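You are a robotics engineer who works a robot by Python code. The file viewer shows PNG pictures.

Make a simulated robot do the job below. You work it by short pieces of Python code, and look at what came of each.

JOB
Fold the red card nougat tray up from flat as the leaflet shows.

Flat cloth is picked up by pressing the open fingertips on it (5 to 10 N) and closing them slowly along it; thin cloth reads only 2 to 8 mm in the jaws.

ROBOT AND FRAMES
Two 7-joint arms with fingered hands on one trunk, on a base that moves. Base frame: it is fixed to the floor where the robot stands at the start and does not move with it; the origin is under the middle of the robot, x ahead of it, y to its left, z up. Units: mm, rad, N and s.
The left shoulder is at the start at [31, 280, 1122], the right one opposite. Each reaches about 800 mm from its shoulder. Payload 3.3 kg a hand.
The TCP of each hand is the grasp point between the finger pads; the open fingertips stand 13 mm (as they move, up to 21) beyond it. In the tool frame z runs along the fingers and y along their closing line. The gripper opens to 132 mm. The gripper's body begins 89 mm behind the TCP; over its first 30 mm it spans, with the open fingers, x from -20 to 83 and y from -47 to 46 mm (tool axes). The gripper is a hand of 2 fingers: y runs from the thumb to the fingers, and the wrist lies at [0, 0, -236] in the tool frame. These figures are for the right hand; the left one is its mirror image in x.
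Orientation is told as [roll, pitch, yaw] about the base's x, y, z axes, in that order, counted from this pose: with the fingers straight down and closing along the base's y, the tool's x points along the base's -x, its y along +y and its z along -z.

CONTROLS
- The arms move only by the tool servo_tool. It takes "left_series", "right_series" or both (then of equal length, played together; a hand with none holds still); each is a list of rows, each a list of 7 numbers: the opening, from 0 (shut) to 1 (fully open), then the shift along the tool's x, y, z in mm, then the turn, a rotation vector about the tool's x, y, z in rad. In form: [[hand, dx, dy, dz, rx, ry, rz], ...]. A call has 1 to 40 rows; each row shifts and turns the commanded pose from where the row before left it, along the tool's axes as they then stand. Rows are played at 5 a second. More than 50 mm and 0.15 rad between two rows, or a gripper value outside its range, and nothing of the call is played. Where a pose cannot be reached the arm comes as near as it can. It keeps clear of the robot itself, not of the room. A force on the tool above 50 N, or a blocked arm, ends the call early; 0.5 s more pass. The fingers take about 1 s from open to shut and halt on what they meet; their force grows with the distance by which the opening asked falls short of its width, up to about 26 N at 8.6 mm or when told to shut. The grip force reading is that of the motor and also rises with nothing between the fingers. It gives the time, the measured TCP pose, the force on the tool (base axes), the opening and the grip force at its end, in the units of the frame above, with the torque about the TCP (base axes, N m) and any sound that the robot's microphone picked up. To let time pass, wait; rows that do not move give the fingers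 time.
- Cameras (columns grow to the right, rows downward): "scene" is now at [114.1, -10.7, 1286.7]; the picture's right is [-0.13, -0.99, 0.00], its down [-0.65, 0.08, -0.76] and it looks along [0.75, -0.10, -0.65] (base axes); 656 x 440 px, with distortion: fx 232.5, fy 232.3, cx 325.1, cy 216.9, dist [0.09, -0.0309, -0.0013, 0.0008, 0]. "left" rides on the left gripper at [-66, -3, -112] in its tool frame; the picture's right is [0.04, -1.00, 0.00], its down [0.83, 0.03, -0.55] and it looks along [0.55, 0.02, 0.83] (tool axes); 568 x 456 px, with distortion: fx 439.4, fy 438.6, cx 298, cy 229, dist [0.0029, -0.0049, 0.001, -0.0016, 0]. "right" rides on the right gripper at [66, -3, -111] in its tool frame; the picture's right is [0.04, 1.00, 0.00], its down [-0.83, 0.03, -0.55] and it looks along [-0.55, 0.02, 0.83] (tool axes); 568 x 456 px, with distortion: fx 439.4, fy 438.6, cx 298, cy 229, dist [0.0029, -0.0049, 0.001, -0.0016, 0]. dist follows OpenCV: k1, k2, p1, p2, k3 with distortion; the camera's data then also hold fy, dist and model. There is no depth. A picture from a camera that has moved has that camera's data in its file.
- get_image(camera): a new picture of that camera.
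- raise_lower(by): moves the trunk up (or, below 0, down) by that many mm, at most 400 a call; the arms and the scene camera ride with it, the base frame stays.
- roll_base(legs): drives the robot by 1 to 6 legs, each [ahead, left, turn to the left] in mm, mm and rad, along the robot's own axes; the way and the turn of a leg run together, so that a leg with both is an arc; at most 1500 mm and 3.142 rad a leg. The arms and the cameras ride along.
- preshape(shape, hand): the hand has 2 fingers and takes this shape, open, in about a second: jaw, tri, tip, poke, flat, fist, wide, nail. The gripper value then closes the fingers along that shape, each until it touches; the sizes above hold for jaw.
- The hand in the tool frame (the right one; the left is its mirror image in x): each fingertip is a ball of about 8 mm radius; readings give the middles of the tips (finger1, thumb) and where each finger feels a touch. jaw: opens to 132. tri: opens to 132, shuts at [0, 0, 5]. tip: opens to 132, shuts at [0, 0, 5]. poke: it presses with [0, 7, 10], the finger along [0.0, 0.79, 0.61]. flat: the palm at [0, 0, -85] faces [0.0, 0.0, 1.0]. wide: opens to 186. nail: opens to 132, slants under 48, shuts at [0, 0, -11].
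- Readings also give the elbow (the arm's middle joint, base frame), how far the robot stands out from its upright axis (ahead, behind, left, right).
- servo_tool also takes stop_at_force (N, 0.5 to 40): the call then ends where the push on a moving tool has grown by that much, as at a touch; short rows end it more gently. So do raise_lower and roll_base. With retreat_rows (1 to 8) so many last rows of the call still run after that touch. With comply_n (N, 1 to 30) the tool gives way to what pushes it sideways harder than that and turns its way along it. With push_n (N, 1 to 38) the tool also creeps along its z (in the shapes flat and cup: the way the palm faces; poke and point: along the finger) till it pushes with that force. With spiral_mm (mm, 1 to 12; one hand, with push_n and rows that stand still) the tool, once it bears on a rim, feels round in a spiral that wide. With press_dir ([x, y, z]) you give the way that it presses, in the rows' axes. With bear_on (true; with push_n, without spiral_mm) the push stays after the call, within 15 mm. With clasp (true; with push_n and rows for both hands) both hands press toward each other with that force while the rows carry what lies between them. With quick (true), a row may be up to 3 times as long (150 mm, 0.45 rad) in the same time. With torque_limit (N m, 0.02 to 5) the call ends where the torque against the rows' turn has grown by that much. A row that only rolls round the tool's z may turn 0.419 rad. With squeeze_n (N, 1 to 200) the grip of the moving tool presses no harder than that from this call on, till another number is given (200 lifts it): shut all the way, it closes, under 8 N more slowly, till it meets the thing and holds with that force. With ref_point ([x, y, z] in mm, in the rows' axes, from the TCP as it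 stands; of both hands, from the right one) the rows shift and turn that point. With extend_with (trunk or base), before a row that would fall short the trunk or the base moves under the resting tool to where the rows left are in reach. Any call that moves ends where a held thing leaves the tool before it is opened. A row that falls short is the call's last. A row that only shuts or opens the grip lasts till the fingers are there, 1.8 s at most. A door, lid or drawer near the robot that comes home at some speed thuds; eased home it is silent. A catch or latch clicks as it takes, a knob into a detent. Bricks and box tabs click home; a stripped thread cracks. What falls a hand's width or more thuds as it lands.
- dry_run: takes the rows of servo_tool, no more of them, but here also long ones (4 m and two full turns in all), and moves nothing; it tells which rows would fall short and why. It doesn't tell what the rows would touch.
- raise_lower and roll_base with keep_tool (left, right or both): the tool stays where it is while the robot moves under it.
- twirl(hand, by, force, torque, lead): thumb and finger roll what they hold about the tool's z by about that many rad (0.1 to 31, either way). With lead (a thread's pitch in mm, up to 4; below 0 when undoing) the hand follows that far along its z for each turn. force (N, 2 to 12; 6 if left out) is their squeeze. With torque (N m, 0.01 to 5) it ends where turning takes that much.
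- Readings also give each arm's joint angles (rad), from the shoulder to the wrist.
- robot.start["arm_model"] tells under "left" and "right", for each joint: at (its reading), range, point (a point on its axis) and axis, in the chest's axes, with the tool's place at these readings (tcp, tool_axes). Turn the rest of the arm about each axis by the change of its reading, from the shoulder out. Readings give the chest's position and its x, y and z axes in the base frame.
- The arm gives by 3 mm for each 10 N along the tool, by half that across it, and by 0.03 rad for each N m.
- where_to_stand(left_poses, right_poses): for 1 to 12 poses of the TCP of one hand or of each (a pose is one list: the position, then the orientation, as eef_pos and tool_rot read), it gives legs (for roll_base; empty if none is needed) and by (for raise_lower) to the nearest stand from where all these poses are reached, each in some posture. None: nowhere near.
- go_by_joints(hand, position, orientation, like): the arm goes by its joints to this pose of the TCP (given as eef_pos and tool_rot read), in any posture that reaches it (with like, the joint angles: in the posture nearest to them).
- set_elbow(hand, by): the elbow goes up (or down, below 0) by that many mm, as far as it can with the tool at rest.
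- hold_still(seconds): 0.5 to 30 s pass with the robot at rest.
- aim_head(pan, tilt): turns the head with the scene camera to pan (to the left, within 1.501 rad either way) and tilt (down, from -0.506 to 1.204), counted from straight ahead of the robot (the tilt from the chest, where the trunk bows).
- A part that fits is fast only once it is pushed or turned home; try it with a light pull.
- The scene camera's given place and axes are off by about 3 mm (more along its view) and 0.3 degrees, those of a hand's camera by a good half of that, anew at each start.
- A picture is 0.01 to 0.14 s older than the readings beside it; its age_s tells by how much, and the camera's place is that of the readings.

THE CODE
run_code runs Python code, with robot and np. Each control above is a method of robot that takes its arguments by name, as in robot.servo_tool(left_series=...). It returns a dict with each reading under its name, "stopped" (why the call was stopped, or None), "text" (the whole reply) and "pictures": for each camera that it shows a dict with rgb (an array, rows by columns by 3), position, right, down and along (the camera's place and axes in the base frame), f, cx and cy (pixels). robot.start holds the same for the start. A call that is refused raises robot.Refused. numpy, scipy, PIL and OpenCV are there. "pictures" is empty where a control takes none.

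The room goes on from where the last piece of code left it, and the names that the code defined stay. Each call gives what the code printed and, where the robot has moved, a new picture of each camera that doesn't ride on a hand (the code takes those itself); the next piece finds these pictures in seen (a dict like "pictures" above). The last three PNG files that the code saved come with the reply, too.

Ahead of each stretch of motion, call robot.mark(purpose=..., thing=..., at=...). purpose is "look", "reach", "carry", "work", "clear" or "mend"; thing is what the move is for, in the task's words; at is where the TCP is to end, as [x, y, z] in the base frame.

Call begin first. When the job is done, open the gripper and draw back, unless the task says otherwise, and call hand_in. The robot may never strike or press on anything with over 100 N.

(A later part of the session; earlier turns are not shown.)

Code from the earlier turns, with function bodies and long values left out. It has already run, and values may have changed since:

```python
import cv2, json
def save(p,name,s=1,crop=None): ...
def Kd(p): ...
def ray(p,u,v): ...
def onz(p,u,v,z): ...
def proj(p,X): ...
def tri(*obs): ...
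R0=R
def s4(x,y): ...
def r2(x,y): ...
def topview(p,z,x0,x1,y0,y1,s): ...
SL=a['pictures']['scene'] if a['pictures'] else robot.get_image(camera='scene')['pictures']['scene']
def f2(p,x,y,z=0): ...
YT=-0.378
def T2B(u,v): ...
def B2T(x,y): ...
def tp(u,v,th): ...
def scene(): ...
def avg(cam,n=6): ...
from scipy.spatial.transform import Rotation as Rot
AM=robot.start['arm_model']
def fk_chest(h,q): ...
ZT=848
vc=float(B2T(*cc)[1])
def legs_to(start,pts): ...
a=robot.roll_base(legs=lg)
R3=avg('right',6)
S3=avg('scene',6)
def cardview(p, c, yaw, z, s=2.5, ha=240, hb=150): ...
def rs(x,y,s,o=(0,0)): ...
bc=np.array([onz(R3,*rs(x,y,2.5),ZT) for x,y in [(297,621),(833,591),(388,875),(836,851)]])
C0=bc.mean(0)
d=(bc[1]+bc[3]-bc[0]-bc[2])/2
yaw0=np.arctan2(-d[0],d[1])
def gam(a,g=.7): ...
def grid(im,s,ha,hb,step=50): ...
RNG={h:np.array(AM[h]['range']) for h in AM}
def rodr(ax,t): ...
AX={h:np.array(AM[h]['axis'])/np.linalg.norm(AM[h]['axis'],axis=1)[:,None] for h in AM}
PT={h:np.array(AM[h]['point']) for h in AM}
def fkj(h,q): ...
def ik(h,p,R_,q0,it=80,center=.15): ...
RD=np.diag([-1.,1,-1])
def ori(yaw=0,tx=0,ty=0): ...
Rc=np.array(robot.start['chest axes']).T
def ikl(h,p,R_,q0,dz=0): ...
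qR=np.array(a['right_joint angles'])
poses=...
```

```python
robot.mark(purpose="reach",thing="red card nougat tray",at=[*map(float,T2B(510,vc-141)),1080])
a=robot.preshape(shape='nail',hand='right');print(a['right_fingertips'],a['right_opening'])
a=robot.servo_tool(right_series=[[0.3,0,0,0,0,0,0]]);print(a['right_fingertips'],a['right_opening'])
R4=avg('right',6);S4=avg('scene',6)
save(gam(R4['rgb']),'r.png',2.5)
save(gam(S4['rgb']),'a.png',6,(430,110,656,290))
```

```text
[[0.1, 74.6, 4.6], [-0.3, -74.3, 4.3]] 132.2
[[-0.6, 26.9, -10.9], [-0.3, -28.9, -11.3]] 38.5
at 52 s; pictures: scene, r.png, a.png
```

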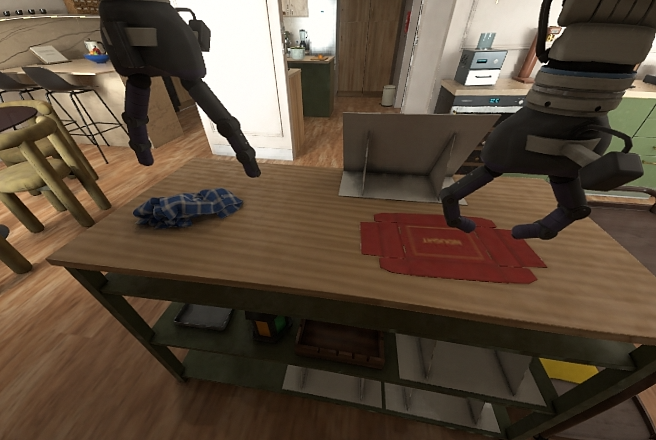

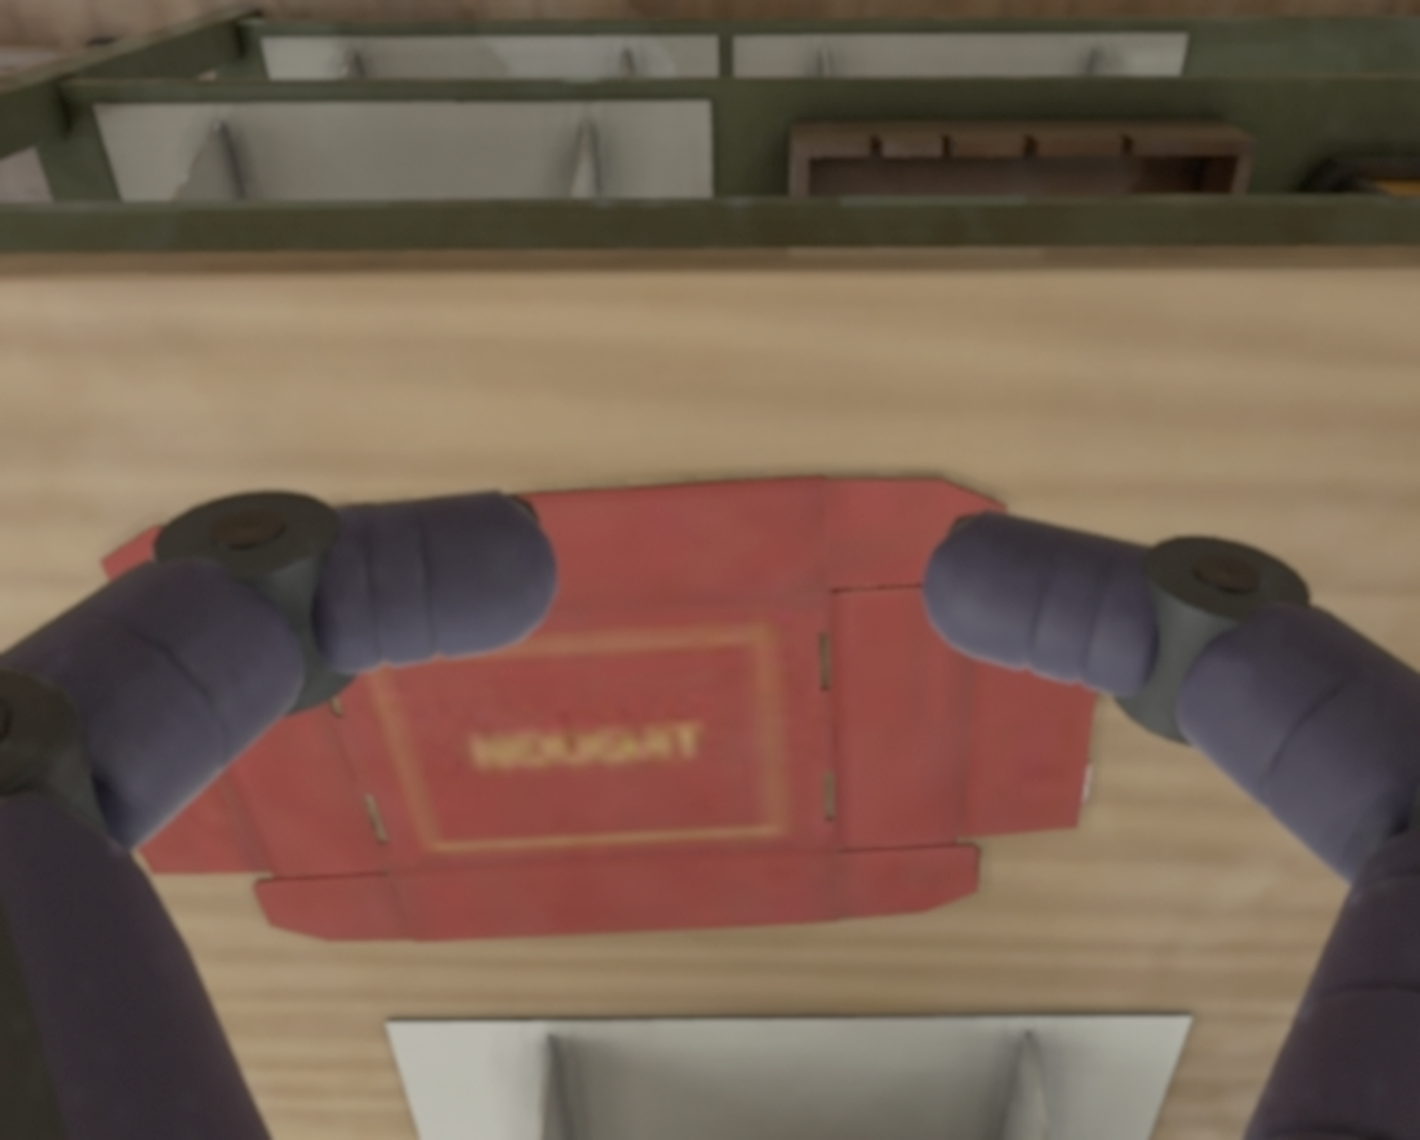

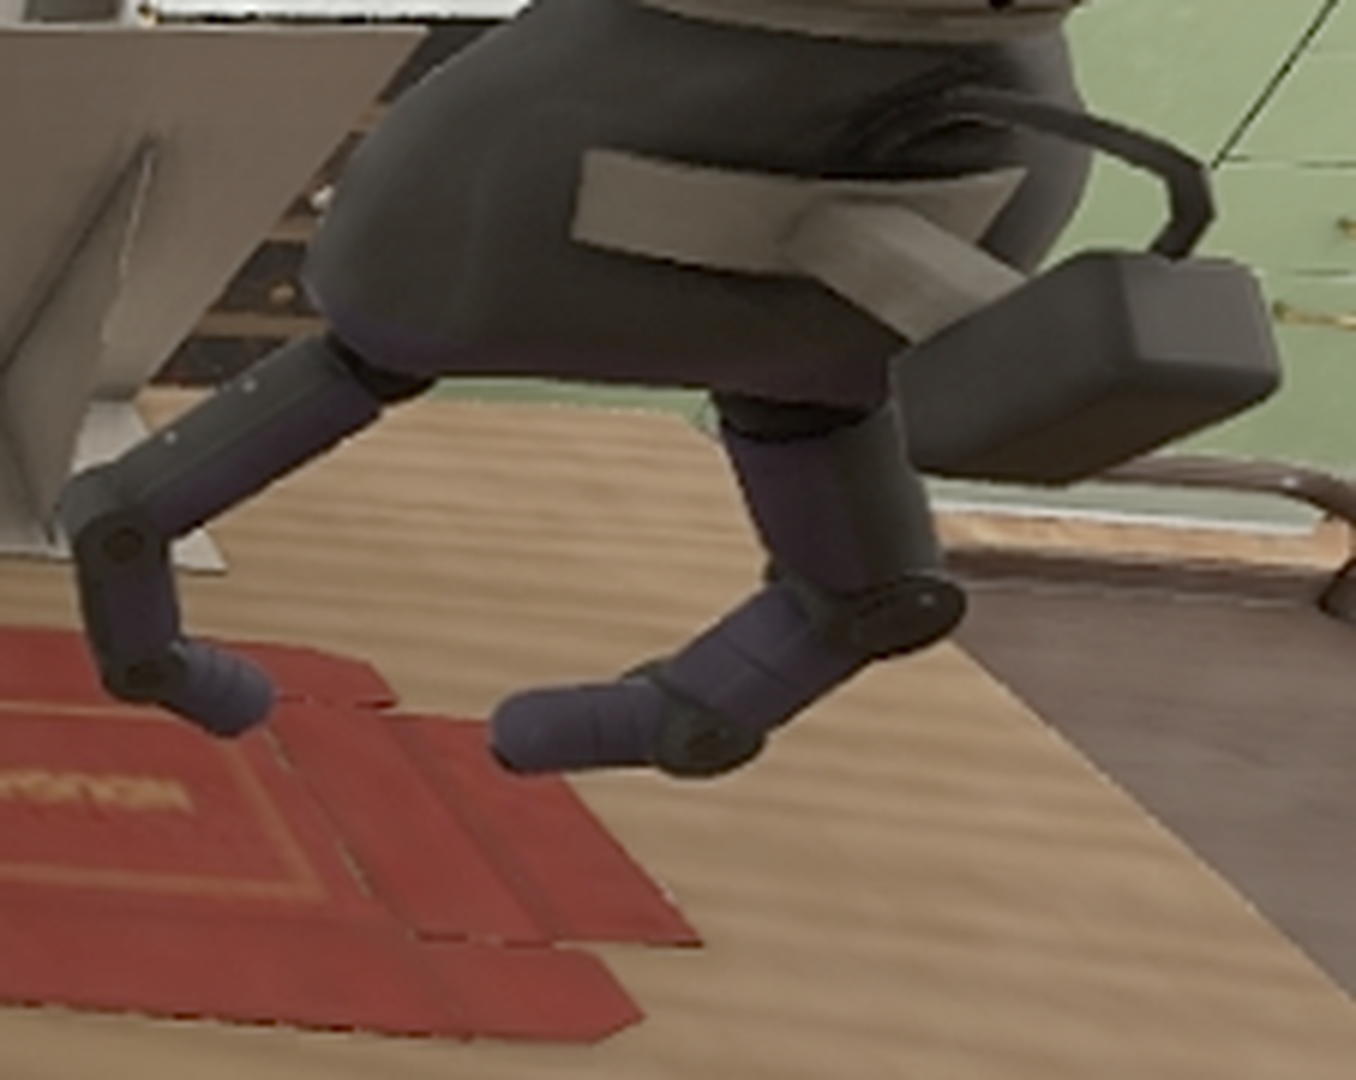

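```python
def Rof(rpy): return Rot.from_euler('xyz',rpy).as_matrix()@RD
def pose(a,h): return np.array(a[h+'_eef_pos'],float),Rof(a[h+'_tool_rot'])
p,Rt=pose(a,'right')
def tool_on_x(P,u,v,x,p,Rt):
    o,r=ray(P,u,v);o=Rt.T@(o-p);r=Rt.T@r;return o+r*(x-o[0])/r[0]
for n,(u,v,x) in dict(dipT=(245,525,9),dipF=(1226,571,9),pipT=(-25,718,10),nailT=(520,497,3),nailT2=(537,515,0),ballT=(482,570,0),ballTend=(556,572,0),nailF=(965,517,3),ballF=(998,585,0),ballFend=(924,582,0)).items():
    print(n,tool_on_x(R4,*rs(u,v,2.5),x,p,Rt).round(1))
save(gam(R4['rgb'],.55),'r.png',8,(130,180,250,280))
save(gam(S4['rgb'],.5),'a.png',10,(436,180,600,250))
```

```text
dipT [  9.  -49.6 -22. ]
dipF [  9.   45.5 -24.3]
pipT [ 10.  -57.8 -51.7]
nailT [  3.  -26.6  -4.4]
nailT2 [  0.  -25.   -3.3]
ballT [  0.  -29.  -15.1]
ballTend [  0.  -21.2 -15. ]
nailF [ 3.  24.1 -5.4]
ballF [  0.   26.6 -14.7]
ballFend [  0.   18.5 -14.6]
at 52 s; pictures: r.png, a.png
```

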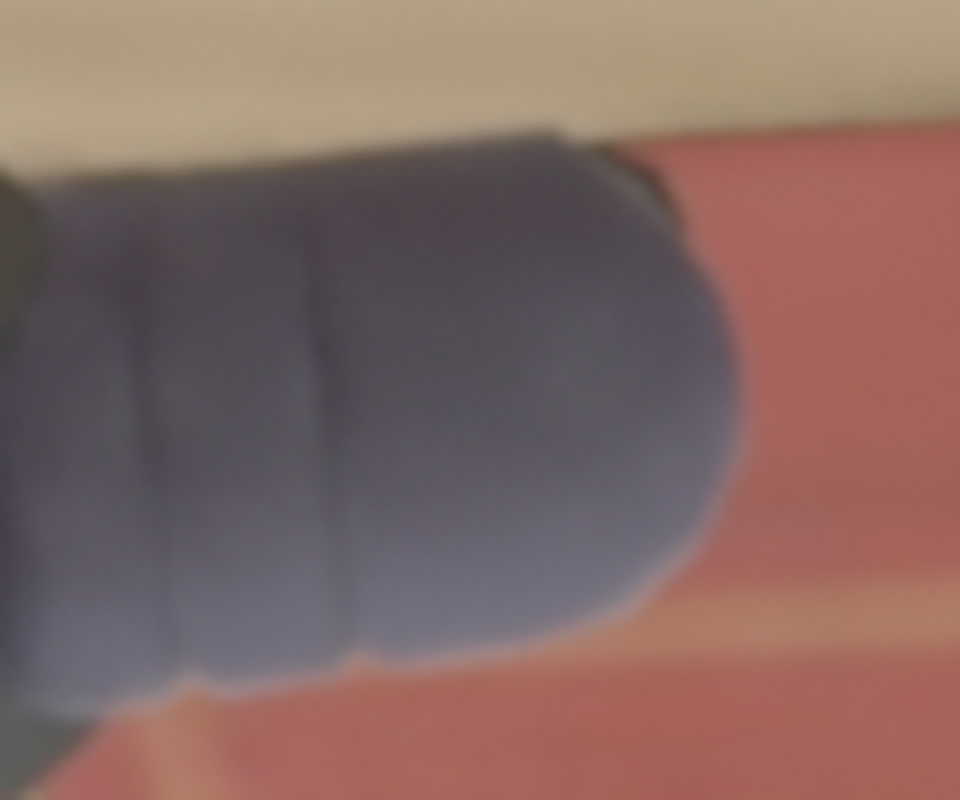

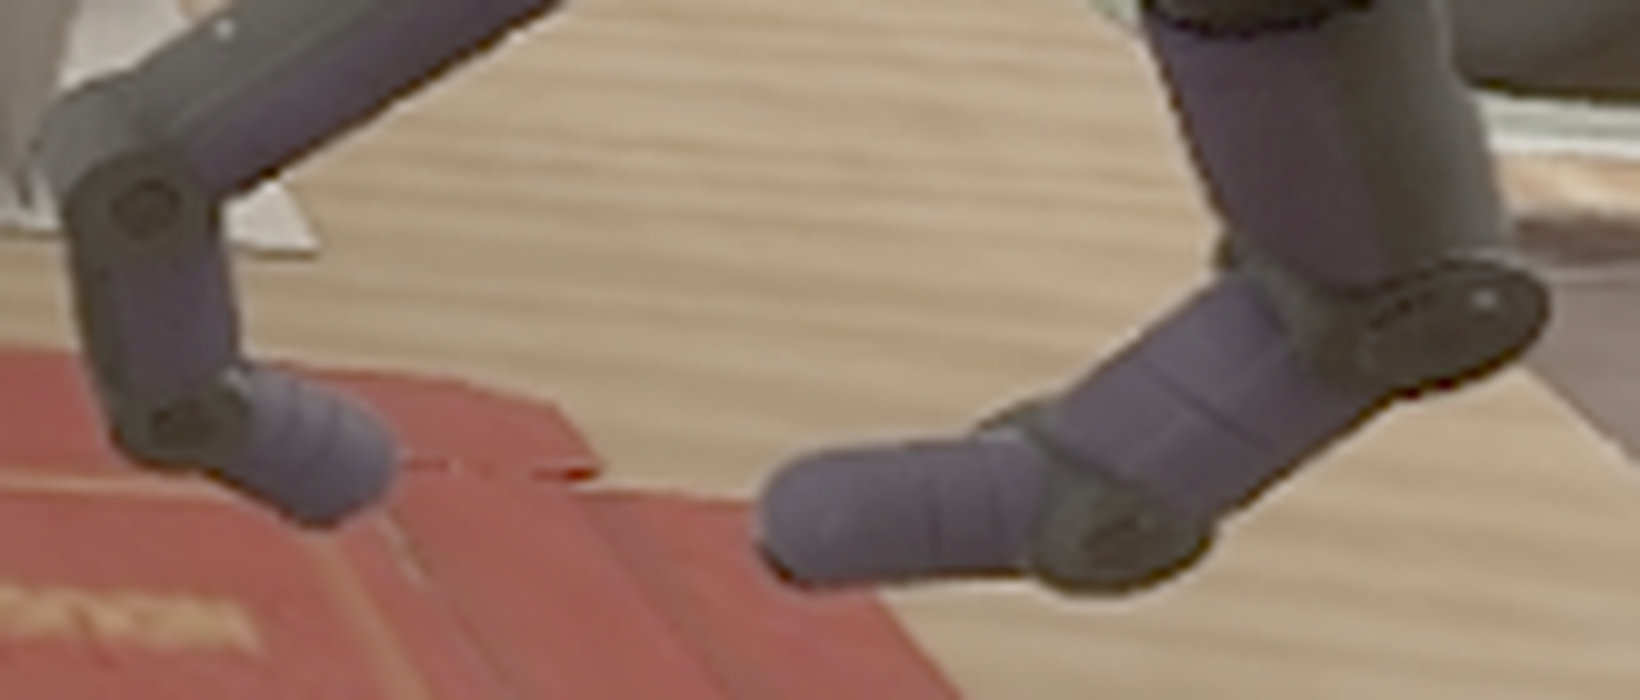

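```python
e=[B2T(*onz(R3,*rs(x,y,2.5),ZT)[:2]) for x,y in [(20,271),(700,268),(1400,265)]];print(np.round(e,1))
print('shelf',[B2T(*onz(R3,*rs(x,y,2.5),z)[:2]).round(0) for x,y,z in [(700,18,100),(700,18,150)]])
print('stand',[B2T(*onz(R3,*rs(x,y,2.5),ZT)[:2]).round(0) for x,y in [(388,1022),(1193,1016)]],B2T(*C0[:2]))
vc=float(B2T(*C0[:2])[1])
lg=legs_to(a['robot x, y, heading'],[tp(140,vc+40,0)]);print(lg)
robot.mark(purpose="reach",thing="red card nougat tray",at=[*map(float,T2B(524,vc-101)),1080])
a=robot.roll_base(legs=lg);print(a['stopped'],a['text'][-300:])
a=robot.aim_head(pan=-0.1,tilt=0.9)
print(B2T(*a['robot x, y, heading'][:2]),a['robot x, y, heading'][2]-YT)
R5=avg('right',4);S5=avg('scene',4)
save(gam(R5['rgb']),'r.png',2.5);save(gam(S5['rgb']),'a.png',2)
```

```text
[[442.1 149.3]
 [442.1 364.5]
 [441.8 587.2]]
shelf [array([458., 340.]), array([452., 342.])]
stand [array([834., 194.]), array([833., 608.])] [645.02345015 312.48976304]
[[124.32195699938113, -181.3695518951541, 0.040000000000000036]]
None 353.0]
trunk travel left (down, up): [-404.0, 357.0]
robot x, y, heading: [261.8, 277.7, -0.377]
stands out: [461.0, 306.0, 351.0, 352.0]
chest position: [271.8, 271.8, 1121.8]
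chest axes: [[0.927, -0.3712, -0.0542], [0.3717, 0.9283, 0.0003], [0.0502, -0.0204, 0.9985]]
head pan, tilt: [0.201, 0.649]
[140.5889354  355.05105442] 0.0010000000000000009
at 55 s; pictures: scene, r.png, a.png
```

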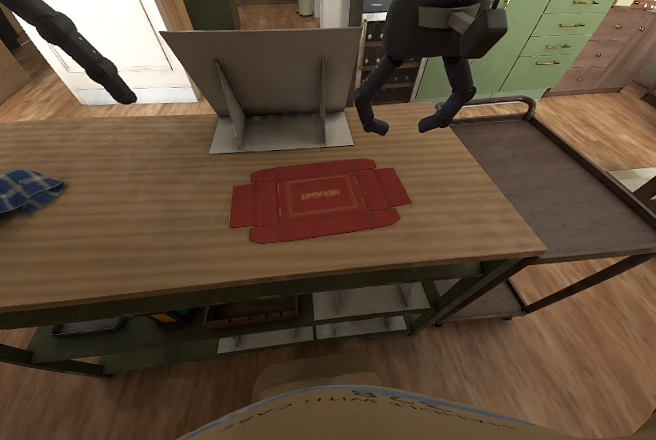

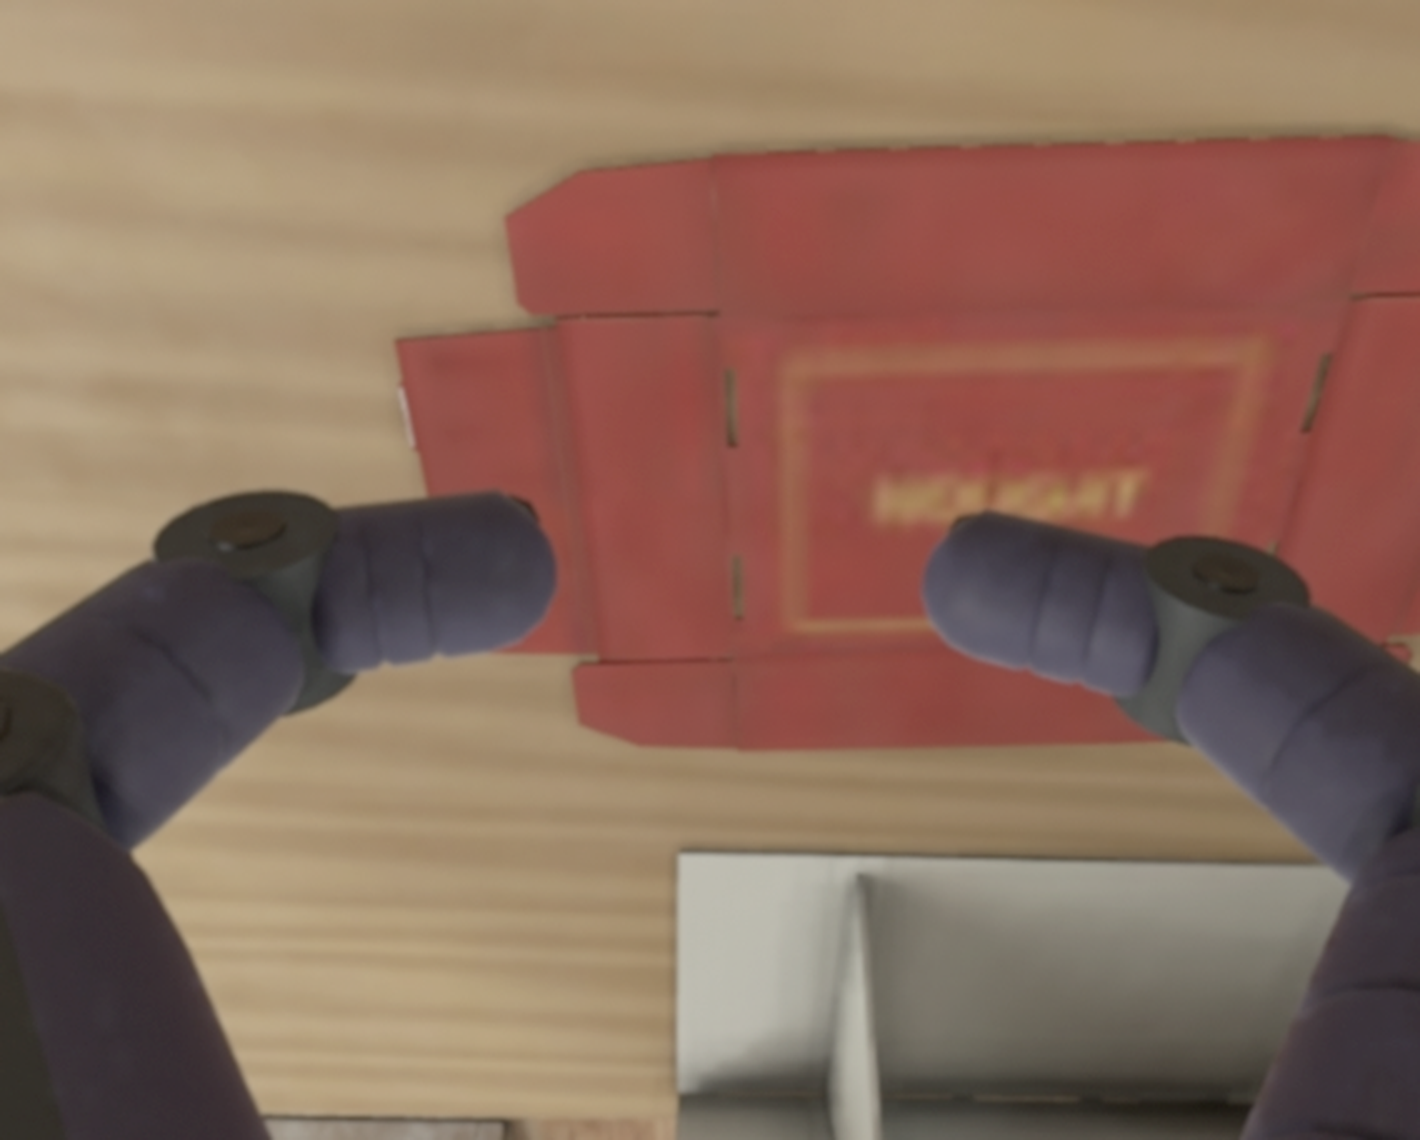

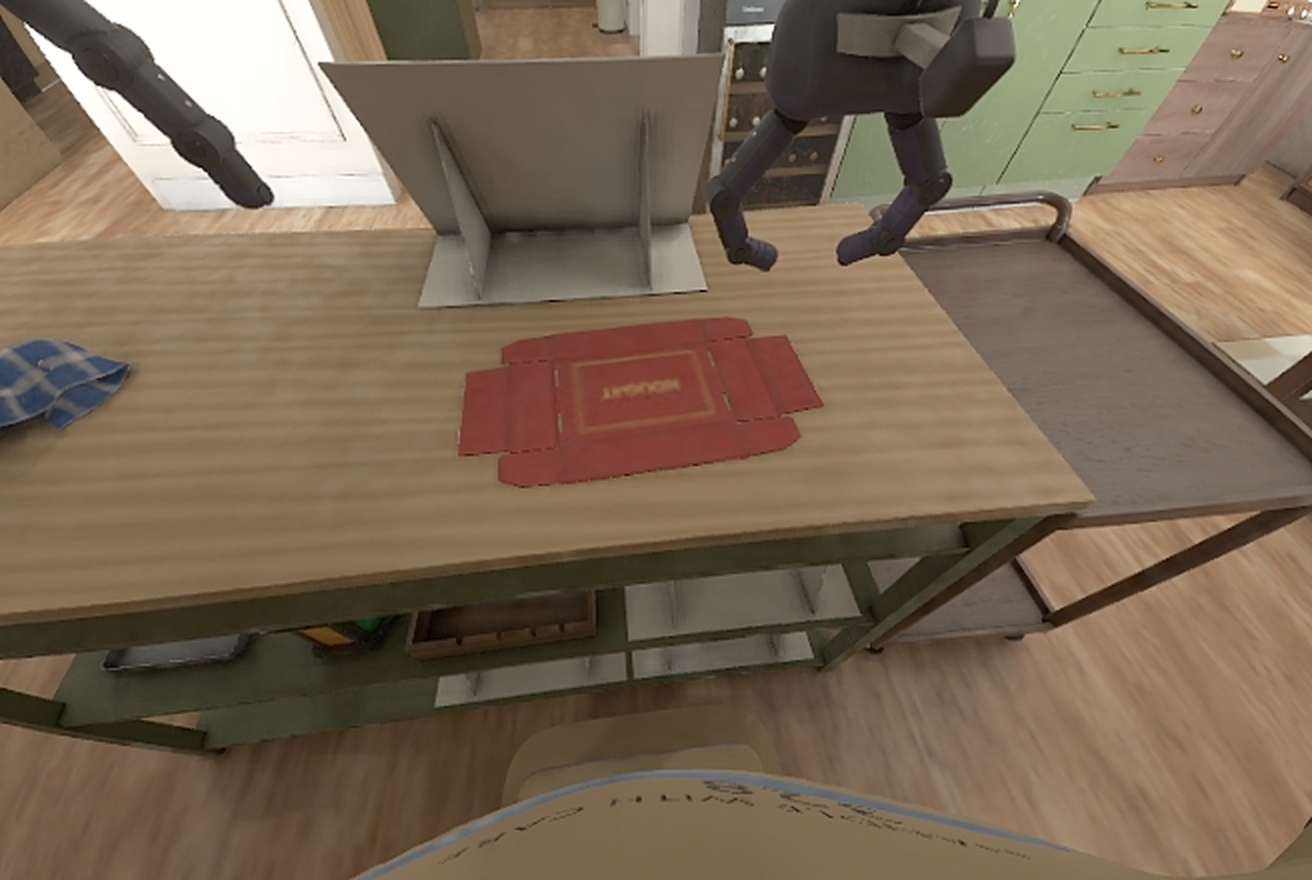

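```python
O=np.r_[T2B(140.6,355.0),0.];RL=Rot.from_euler('z',YT).as_matrix()
def L2B(p): return O+RL@np.array(p,float)
def B2L(p): return RL.T@(np.array(p,float)-O)
ST={'a':a}
def cur(h):
    p,R_=pose(ST['a'],h);return B2L(p),RL.T@R_
def loc(p):
    q=dict(p);q['position']=B2L(p['position'])
    for k in('right','down','along'): q[k]=RL.T@np.array(p[k])
    return q
def cam(c,n=4): return loc(avg(c,n))
G={'left':1.0,'right':0.3}
from scipy.interpolate import PchipInterpolator
def plan(start,wps,step=35,rstep=.12,n=None,ease=True,g0=None):
    "wps: (p,R,g); smooth path through them, sampled evenly with soft start and end"
    Ps=[np.array(start[0],float)]+[np.array(w[0],float) for w in wps];Rs=[start[1]]+[w[1] for w in wps];gs=[g0]+[w[2] for w in wps]
    rv=np.array([Rot.from_matrix(r@Rs[0].T).as_rotvec() for r in Rs])
    d=[max(np.linalg.norm(Ps[i+1]-Ps[i])/step,Rot.from_matrix(Rs[i+1]@Rs[i].T).magnitude()/rstep,abs(gs[i+1]-gs[i])/.15,1e-3) for i in range(len(wps))]
    s=np.r_[0,np.cumsum(d)];f=PchipInterpolator(s,np.c_[Ps,rv,gs])
    if n is None: n=int(np.ceil(s[-1]*(1.25 if ease else 1)))+(1 if ease else 0)
    t=np.arange(1,n+1)/n
    if ease:
        e=.2;v=1/(1-e);t=np.where(t<e,v*t*t/(2*e),np.where(t>1-e,1-v*(1-t)**2/(2*e),v*(t-e/2)))
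    Y=f(t*s[-1])
    return [(y[:3],Rot.from_rotvec(y[3:6]).as_matrix()@Rs[0],float(np.clip(y[6],0,1))) for y in Y]
def rows(start,seq):
    p,R_=start;out=[]
    for (q,Q,g) in seq:
        out.append([float(g),*map(float,R_.T@(np.array(q)-p)),*map(float,Rot.from_matrix(R_.T@Q).as_rotvec())]);p,R_=np.array(q,float),Q
    return out
def show(a=None):
    a=a or ST['a'];print('t',a['clock'],'stopped:',a['stopped'])
    for h in('left','right'):
        p,R_=pose(a,h);e=Rot.from_matrix(RL.T@R_@RD).as_euler('zxy',degrees=True)
        print(h,B2L(p).round(1),e.round(1),'F',(RL.T@np.array(a[h+'_contact_force'])).round(1),'open',a[h+'_opening'],'grip',a[h+'_grip_force'],a[h+'_fingertips'],'q',np.round(a[h+'_joint angles'],2))
    known=set(robot.start.keys())
    for k in a:
        if k not in known: print('  ',k,':',a[k])
def run(seqs,starts=None,**kw):
    args={}
    for h,s in seqs.items():
        args[h+'_series']=rows((starts or {}).get(h) or cur(h),s)
    a=robot.servo_tool(**args,**kw);ST['a']=a
    for h,s in seqs.items(): G[h]=s[-1][2]
    show(a);return a
def go(L=None,R=None,step=35,rstep=.12,ease=True,starts=None,**kw):
    w={h:x for h,x in(('left',L),('right',R)) if x}
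    st={h:(starts or {}).get(h) or cur(h) for h in w}
    n=max(len(plan(st[h],x,step,rstep,None,ease,G[h])) for h,x in w.items())
    return run({h:plan(st[h],x,step,rstep,n,ease,G[h]) for h,x in w.items()},st,**kw)
def mark(purpose,thing,p): robot.mark(purpose=purpose,thing=thing,at=[float(x) for x in L2B(p).round(0)])
def chk(h,seq,q=None):
    a=ST['a'];q=np.array(a[h+'_joint angles']) if q is None else q
    cp=np.array(a['chest position']);ca=np.array(a['chest axes']).T
    for p,R_,*g in seq:
        q,e,P,m=ik(h,ca.T@(L2B(p)-cp),ca.T@RL@R_,q,40)
        print('  ',h,np.round(p),'err %.0f marg %.2f'%(e,m),q.round(2),'elbow',B2L(ca@P[3]+cp).round(0),'wrist',B2L(ca@P[5]+cp).round(0))
R5=loc(R5);S5=loc(S5)
bc=np.array([onz(R5,*rs(x,y,2.5),ZT+1) for x,y in [(718,314),(1352,296),(734,659),(1240,645)]]);print(bc.round(1))
CC=B2L(C0);print(CC,np.degrees(yaw0-YT))
save(grid(gam(cardview(R5,CC,yaw0-YT,ZT)),2.5,240,150),'a.png')
chk('left',[((500,3,865),ori(4,0,-20)),((380,3,860),ori(0,0,-15)),((380,3,860),ori(0,0,0))])
chk('right',[((280,-100,900),ori(90,15,-20)),((285,-100,850),ori(90,15,-20)),((285,-100,850),ori(90,0,-20)),((350,-100,890),ori(90,10,-10)),((480,-100,852),ori(90,0,6)),((480,-100,852),ori(90,12,6)),((480,-100,852),ori(90,20,6))])
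```

```text
[[ 440.6 -150.8  849. ]
 [ 426.3   52.9  849. ]
 [ 582.2 -140.9  849. ]
 [ 567.1   57.2  849. ]]
[504.42345015 -42.51023696 848.        ] 3.769716665186566
   left [500   3 865] err 0 marg 0.12 [ 1.91 -0.28 -1.99  1.05 -1.19  0.15 -1.7 ] elbow [ 292.  173. 1189.] wrist [ 419.    3. 1087.]
   left [380   3 860] err 0 marg 0.19 [ 2.05 -0.21 -1.93  1.64 -1.17  0.13 -1.29] elbow [ 286.  191. 1228.] wrist [ 319.    3. 1088.]
   left [380   3 860] err 0 marg 0.17 [ 2.01 -0.23 -1.99  1.33 -1.15  0.49 -1.55] elbow [ 289.  186. 1217.] wrist [ 380.    3. 1096.]
   right [ 280 -100  900] err 35 marg 0.00 [ 2.24  0.25 -1.86  2.51 -1.03 -0.22  0.7 ] elbow [ 266. -326. 1284.] wrist [ 218. -151. 1121.]
   right [ 285 -100  850] err 14 marg 0.00 [ 2.06  0.19 -1.97  2.51 -1.06 -0.43  0.66] elbow [ 295. -310. 1234.] wrist [ 214. -157. 1065.]
   right [ 285 -100  850] err 0 marg 0.12 [ 2.18 -0.11 -1.95  2.39 -1.14 -0.14  0.86] elbow [ 276. -222. 1264.] wrist [ 204. -100. 1072.]
   right [ 350 -100  890] err 0 marg 0.39 [ 2.1   0.32 -1.87  2.12 -1.07  0.1   0.23] elbow [ 284. -346. 1244.] wrist [ 310. -141. 1119.]
   right [ 480 -100  852] err 0 marg 0.09 [ 1.9  -0.28 -2.48  0.73 -1.08  0.98 -0.48] elbow [ 297. -184. 1177.] wrist [ 505. -100. 1087.]
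   right [ 480 -100  852] err 0 marg 0.32 [ 1.86 -0.01 -2.12  0.89 -1.15  0.73 -0.57] elbow [ 313. -253. 1177.] wrist [ 504. -149. 1082.]
   right [ 480 -100  852] err 0 marg 0.36 [ 1.81  0.14 -1.98  1.   -1.11  0.66 -0.57] elbow [ 315. -296. 1167.] wrist [ 503. -181. 1073.]
at 55 s; pictures: a.png
```

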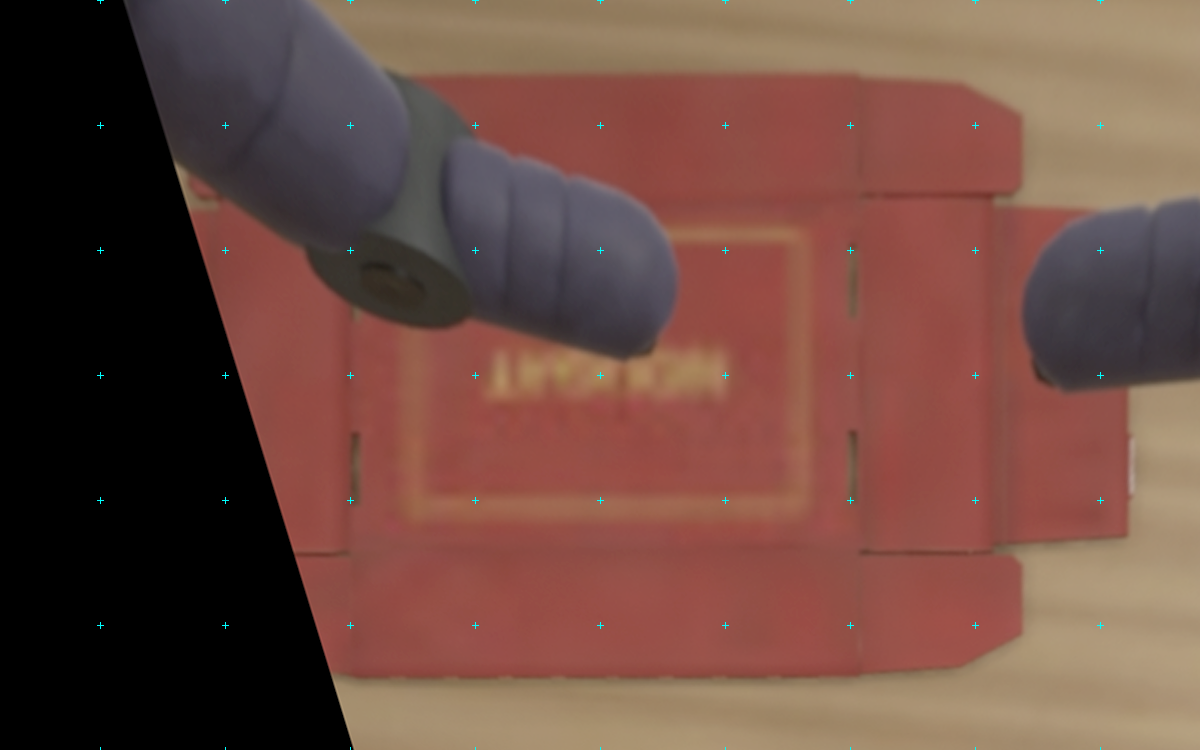

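```python
mark("reach","base of the red card tray",(500,1,878))
a=go(L=[((470,60,990),ori(3,0,-14),.6),((499.5,1,878),ori(3.8,0,-20),.48)],R=[((305,-108,915),ori(90,0,-12),.34)],step=42,rstep=.14)
L6=cam('left');R6=cam('right')
save(gam(L6['rgb']),'l.png',2);save(gam(R6['rgb']),'r.png',2)
save(grid(gam(cardview(L6,CC,yaw0-YT,ZT)),2.5,240,150),'a.png')
```

```text
t 59.9 stopped: None
left [4.998e+02 5.000e-01 8.791e+02] [  3.9  -0.2 -19.9] F [-0.1 -0.   0.7] open 63.8 grip 0.0 [[0.2, 39.8, 5.0], [0.0, -40.9, 4.4]] q [ 1.96 -0.27 -1.98  1.08 -1.2   0.17 -1.68]
right [ 307.8 -108.7  915.7] [ 89.8   0.  -11.9] F [-0.5 -0.5 -0.1] open 42.6 grip 0.1 [[-0.2, 30.0, -11.1], [0.1, -30.4, -11.1]] q [ 2.43  0.09 -1.99  2.26 -0.93  0.25  0.56]
   left joints allow a turn about the tool's z of : [0.0, -4.887]
   right joints allow a turn about the tool's z of : [2.443, -3.491]
at 60 s; pictures: scene, l.png, r.png, a.png
```

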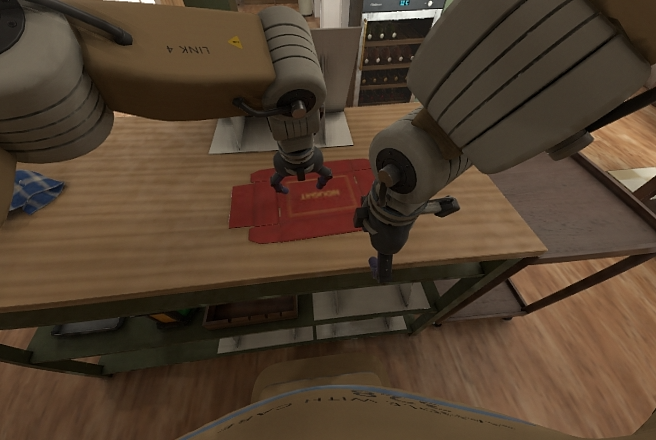

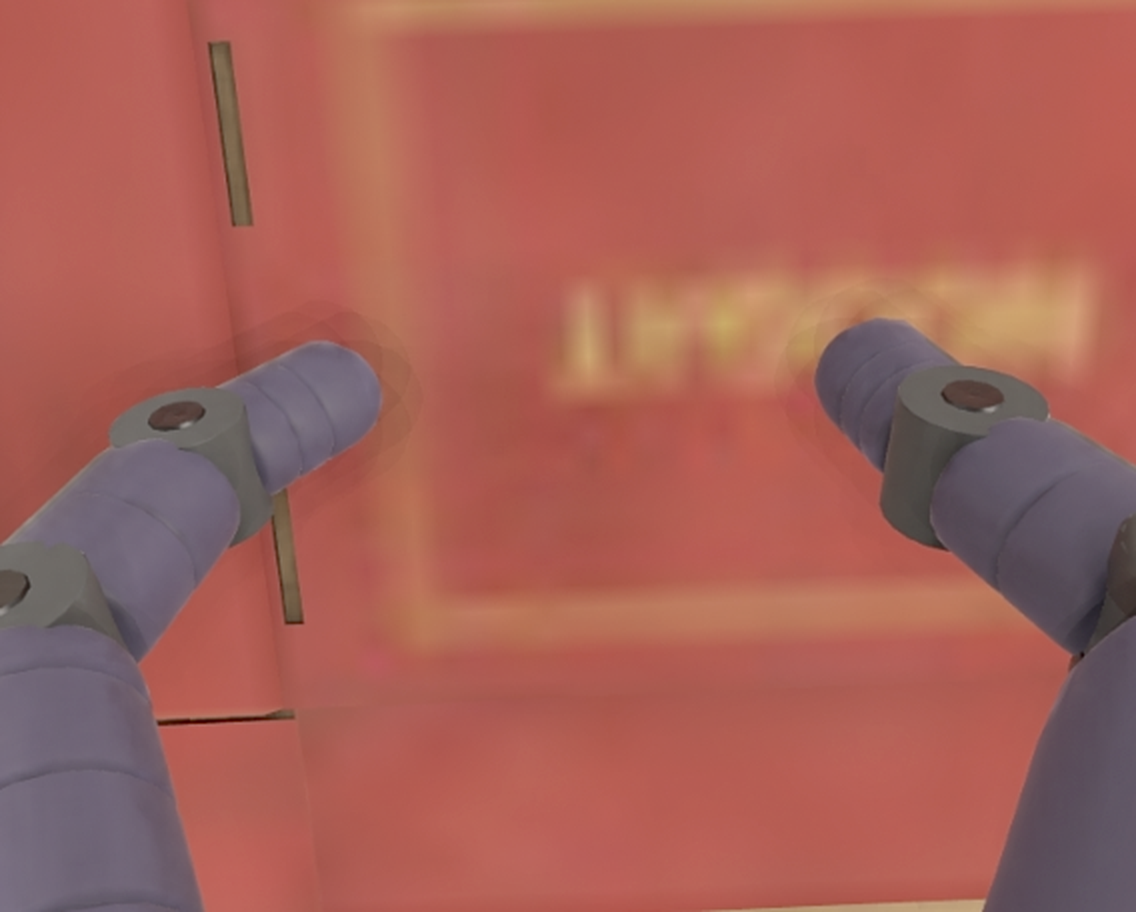

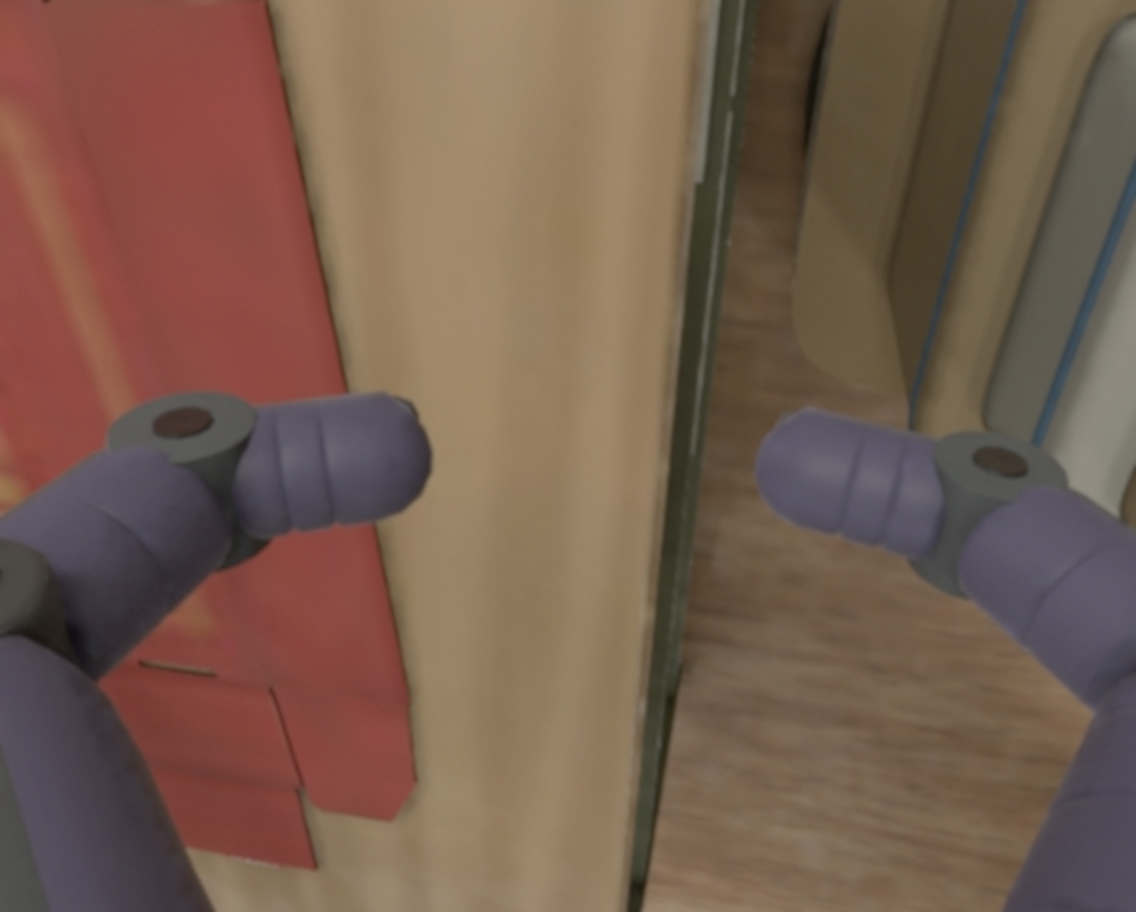

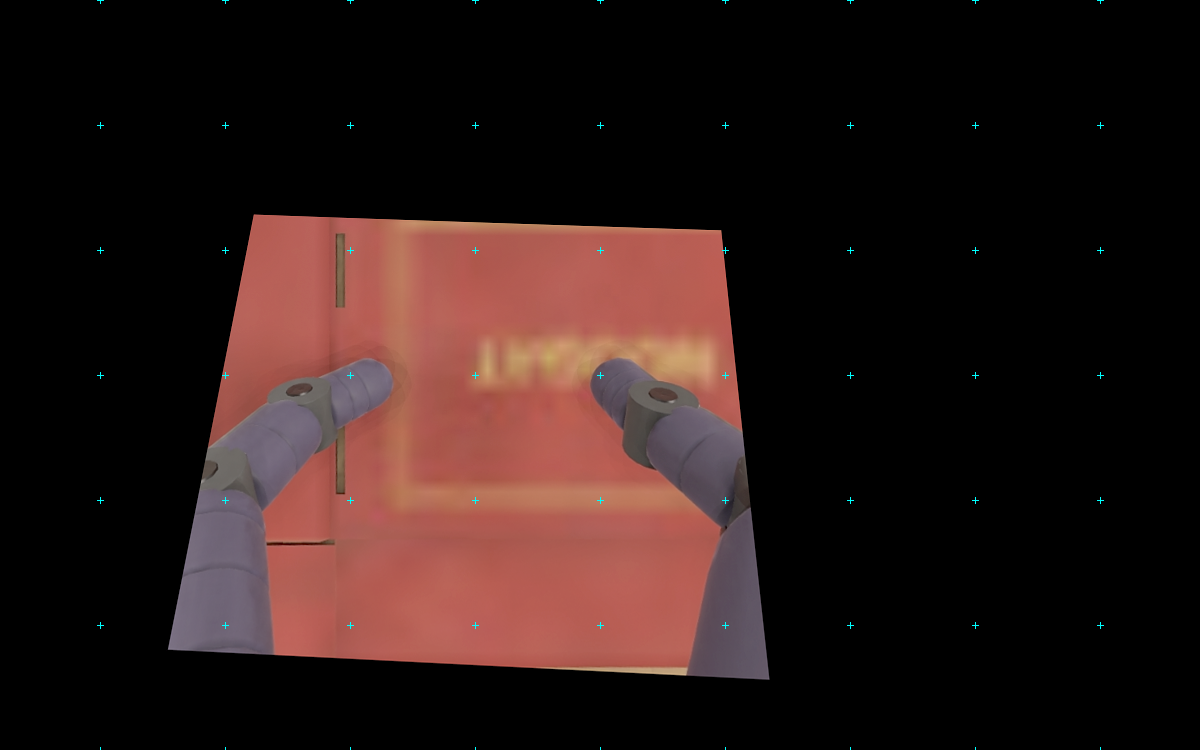

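```python
np.set_printoptions(suppress=True,linewidth=170)
mark("reach","base of the red card tray",(500,1,862))
p,Rr=cur('left')
a=run({'left':[(p+[0,0,-dz],Rr,.48) for dz in (5,10,13,16,19,22,25)]},stop_at_force=3)
print(a['text'][-400:])
```

```text
t 62.0 stopped: stopped in row 7 (left hand): the force on the tool changed by as much as was asked; the commanded pose now lies on the row's line, as far along as the tool got
left [499.2   1.8 858.2] [  4.    0.  -19.8] F [-0.4 -0.5  1.2] open 64.3 grip 0.1 [[0.2, 39.8, 5.0], [0.0, -40.9, 4.4]] q [ 1.91 -0.28 -2.    1.08 -1.18  0.14 -1.67]
right [ 307.9 -108.8  915.8] [ 89.8   0.  -11.9] F [-0.  -0.8  0.1] open 42.6 grip 0.0 [[-0.2, 30.0, -11.1], [0.1, -30.4, -11.1]] q [ 2.43  0.09 -1.99  2.26 -0.93  0.25  0.56]
   left_touch : [[5.0, 41.0, 14.3], None]
   left joints allow a turn about the tool's z of : [0.0, -4.887]
   stopped in row 7 (left hand) : the force on the tool changed by as much as was asked; the commanded pose now lies on the row's line, as far along as the tool got
y, heading: [261.7, 278.1, -0.377]
stands out: [544.0, 306.0, 344.0, 355.0]
chest position: [272.2, 271.6, 1122.3]
chest axes: [[0.9271, -0.371, -0.0538], [0.3716, 0.9284, 0.0007], [0.0498, -0.0206, 0.9985]]
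head pan, tilt: [-0.101, 0.901]
stopped in row 7 (left hand): the force on the tool changed by as much as was asked; the commanded pose now lies on the row's line, as far along as the tool got
at 62 s; pictures: scene
```

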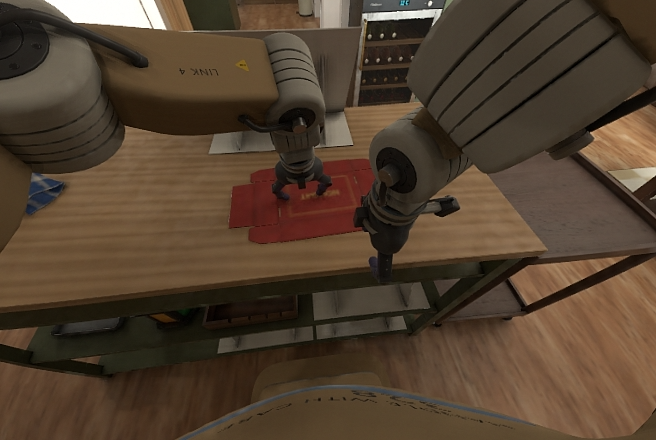

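```python
ZT=843
L7=cam('left',2)
mark("carry","red card blank to the table's edge",(388,3,858))
p,Rr=cur('left')
dn=[float(x) for x in Rr.T@[0,0,-1.]]
a=run({'left':[(p+[dx,0,0],Rr,.48) for dx in (0,0,0,-3,-9,-17,-25)]},push_n=6,press_dir=dn,bear_on=True)
L8=cam('left',2)
save(np.hstack([gam(L7['rgb']),gam(L8['rgb'])]),'l.png',1.3)
```

```text
t 64.0 stopped: None
left [475.    1.5 857.8] [  3.7   0.3 -20.2] F [1.5 0.1 4.4] open 63.6 grip 0.0 [[-0.4, 38.3, 5.7], [0.0, -40.9, 4.4]] q [ 1.92 -0.25 -1.95  1.24 -1.21  0.07 -1.57]
right [ 308.  -108.8  915.9] [ 89.8   0.  -11.9] F [-0.2 -1.1 -0.2] open 42.6 grip 0.0 [[-0.2, 30.0, -11.1], [0.1, -30.4, -11.1]] q [ 2.43  0.09 -1.99  2.26 -0.93  0.25  0.56]
   left_still pressing with : 6
   left_touch : [[4.5, 40.4, 14.3], None]
   left joints allow a turn about the tool's z of : [0.698, -4.712]
at 64 s; pictures: scene, l.png
```

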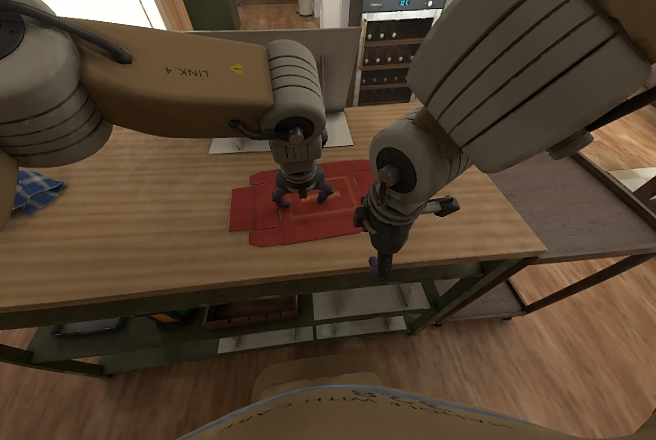

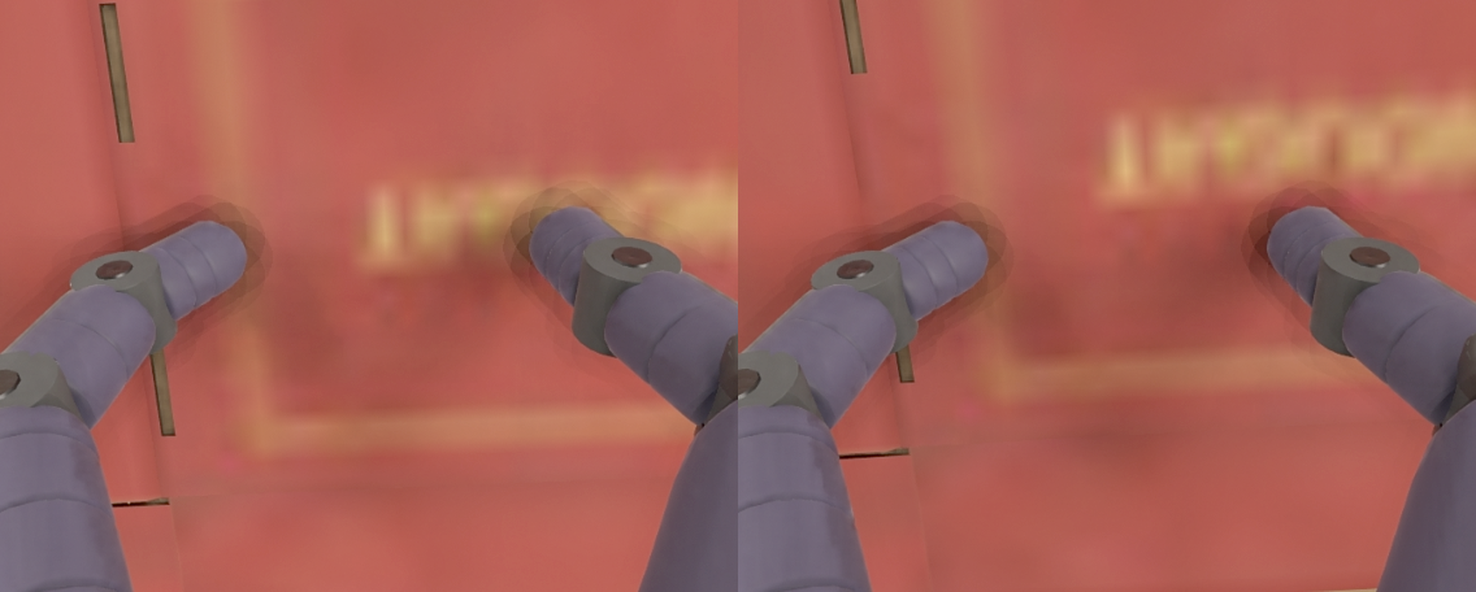

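```python
def pz(P,u,v,s,z=None,o=(0,0)): return onz(P,*rs(u,v,s,o),ZT+1 if z is None else z)
print('L6',pz(L6,220,42,2),pz(L6,243,225,2),pz(L6,294,623,2),pz(L6,294,714,2))
print('L7',pz(L7,108,4,1.3),pz(L7,126,142,1.3),pz(L7,168,435,1.3),pz(L7,168,502,1.3))
print('L8',pz(L8,858-738.4,73,1.3),pz(L8,907-738.4,382,1.3),pz(L8,908-738.4,452,1.3))
print('R6 slot',pz(R6,140,662,2),pz(R6,215,674,2),pz(R6,271,689,2))
print('R5',[pz(R5,x,y,2.5) for x,y in [(718,314),(1352,296),(734,659),(1327,354),(1306,432)]])
print(tri((L6,*rs(294,623,2)),(R6,*rs(215,674,2)),(R5,*rs(1327,354,2.5))),tri((L6,*rs(294,714,2)),(R6,*rs(271,689,2)),(R5,*rs(1352,296,2.5))))
mark("mend","base of the red card tray",(497,-27,857))
p,Rr=cur('left')
a=go(L=[(p+[2,-2,7],Rr,.55),((494,-26,866),ori(4.5,0,-18),1.0)],step=15)
p,Rr=cur('left')
a=run({'left':[(p+[0,0,-dz],Rr,1.) for dz in (4,7,10,13,16)]},stop_at_force=3)
```

```text
L6 [554.94797979  66.34380755 844.        ] [524.88002884  64.49820906 844.        ] [448.53009891  59.53865247 844.        ] [428.49922544  60.57588987 844.        ]
L7 [554.38040415  66.16883907 844.        ] [524.26996623  64.60857768 844.        ] [448.00593438  59.57031622 844.        ] [427.610008   60.8529699 844.       ]
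L8 [517.8657146   64.83584675 844.        ] [441.6846038   58.53402084 844.        ] [421.51718436  59.56012815 844.        ]
R6 slot [479.1635227   62.28487912 844.        ] [450.13858719  60.88321341 844.        ] [429.66535139  63.00259064 844.        ]
R5 [array([ 442.46194441, -150.82625755,  844.        ]), array([427.88616186,  55.83044582, 844.        ]), array([ 586.08470583, -140.86188172,  844.        ]), array([448.05855755,  54.27088771, 844.        ]), array([477.03893907,  56.45480816, 844.        ])]
(array([448.65235242,  57.53929211, 844.59313083]), [array([4.6, 0.4]), array([ 0.5, -2.4]), array([3.9, 1.1])]) (array([428.39238041,  59.01066733, 844.61356374]), [array([3.4, 1.1]), array([ 0.3, -3.1]), array([4. , 1.1])])
t 65.5 stopped: None
left [482.1  -8.3 863.4] [  3.8  -0.  -19.5] F [-0.   0.1  0.2] open 107.3 grip 0.0 [[0.4, 63.3, 5.0], [-0.4, -63.4, 5.8]] q [ 1.88 -0.28 -1.89  1.1  -1.27  0.06 -1.67]
right [ 307.9 -108.8  915.9] [ 89.8   0.  -11.9] F [-0.3  0.1 -0.1] open 42.6 grip 0.0 [[-0.2, 30.0, -11.1], [0.1, -30.4, -11.1]] q [ 2.42  0.08 -1.99  2.26 -0.93  0.24  0.56]
   left hand out of reach, approached as far as the arm can : row 4 (row 4: the arm would meet the robot's body; short by 8.0 mm and 0.017 rad)
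   left joints allow a turn about the tool's z of : [0.0, -4.712]
t 67.0 stopped: stopped in row 5 (left hand): the force on the tool changed by as much as was asked; the commanded pose now lies on the row's line, as far along as the tool got
left [480.7  -7.9 855.5] [  3.8   0.3 -19.4] F [ 0.4 -0.6  0.4] open 132.3 grip 0.1 [[-0.2, 75.0, 5.1], [0.0, -73.5, 4.7]] q [ 1.86 -0.28 -1.9   1.1  -1.26  0.05 -1.66]
right [ 308.  -108.6  915.8] [ 89.8   0.  -11.9] F [0.7 0.3 0.2] open 42.6 grip 0.0 [[-0.2, 30.0, -11.1], [0.1, -30.4, -11.1]] q [ 2.42  0.08 -1.99  2.26 -0.93  0.24  0.56]
   left_touch : [[3.4, 76.3, 11.5], None]
   left joints allow a turn about the tool's z of : [0.175, -4.712]
   stopped in row 5 (left hand) : the force on the tool changed by as much as was asked; the commanded pose now lies on the row's line, as far along as the tool got
at 67 s; pictures: scene
```

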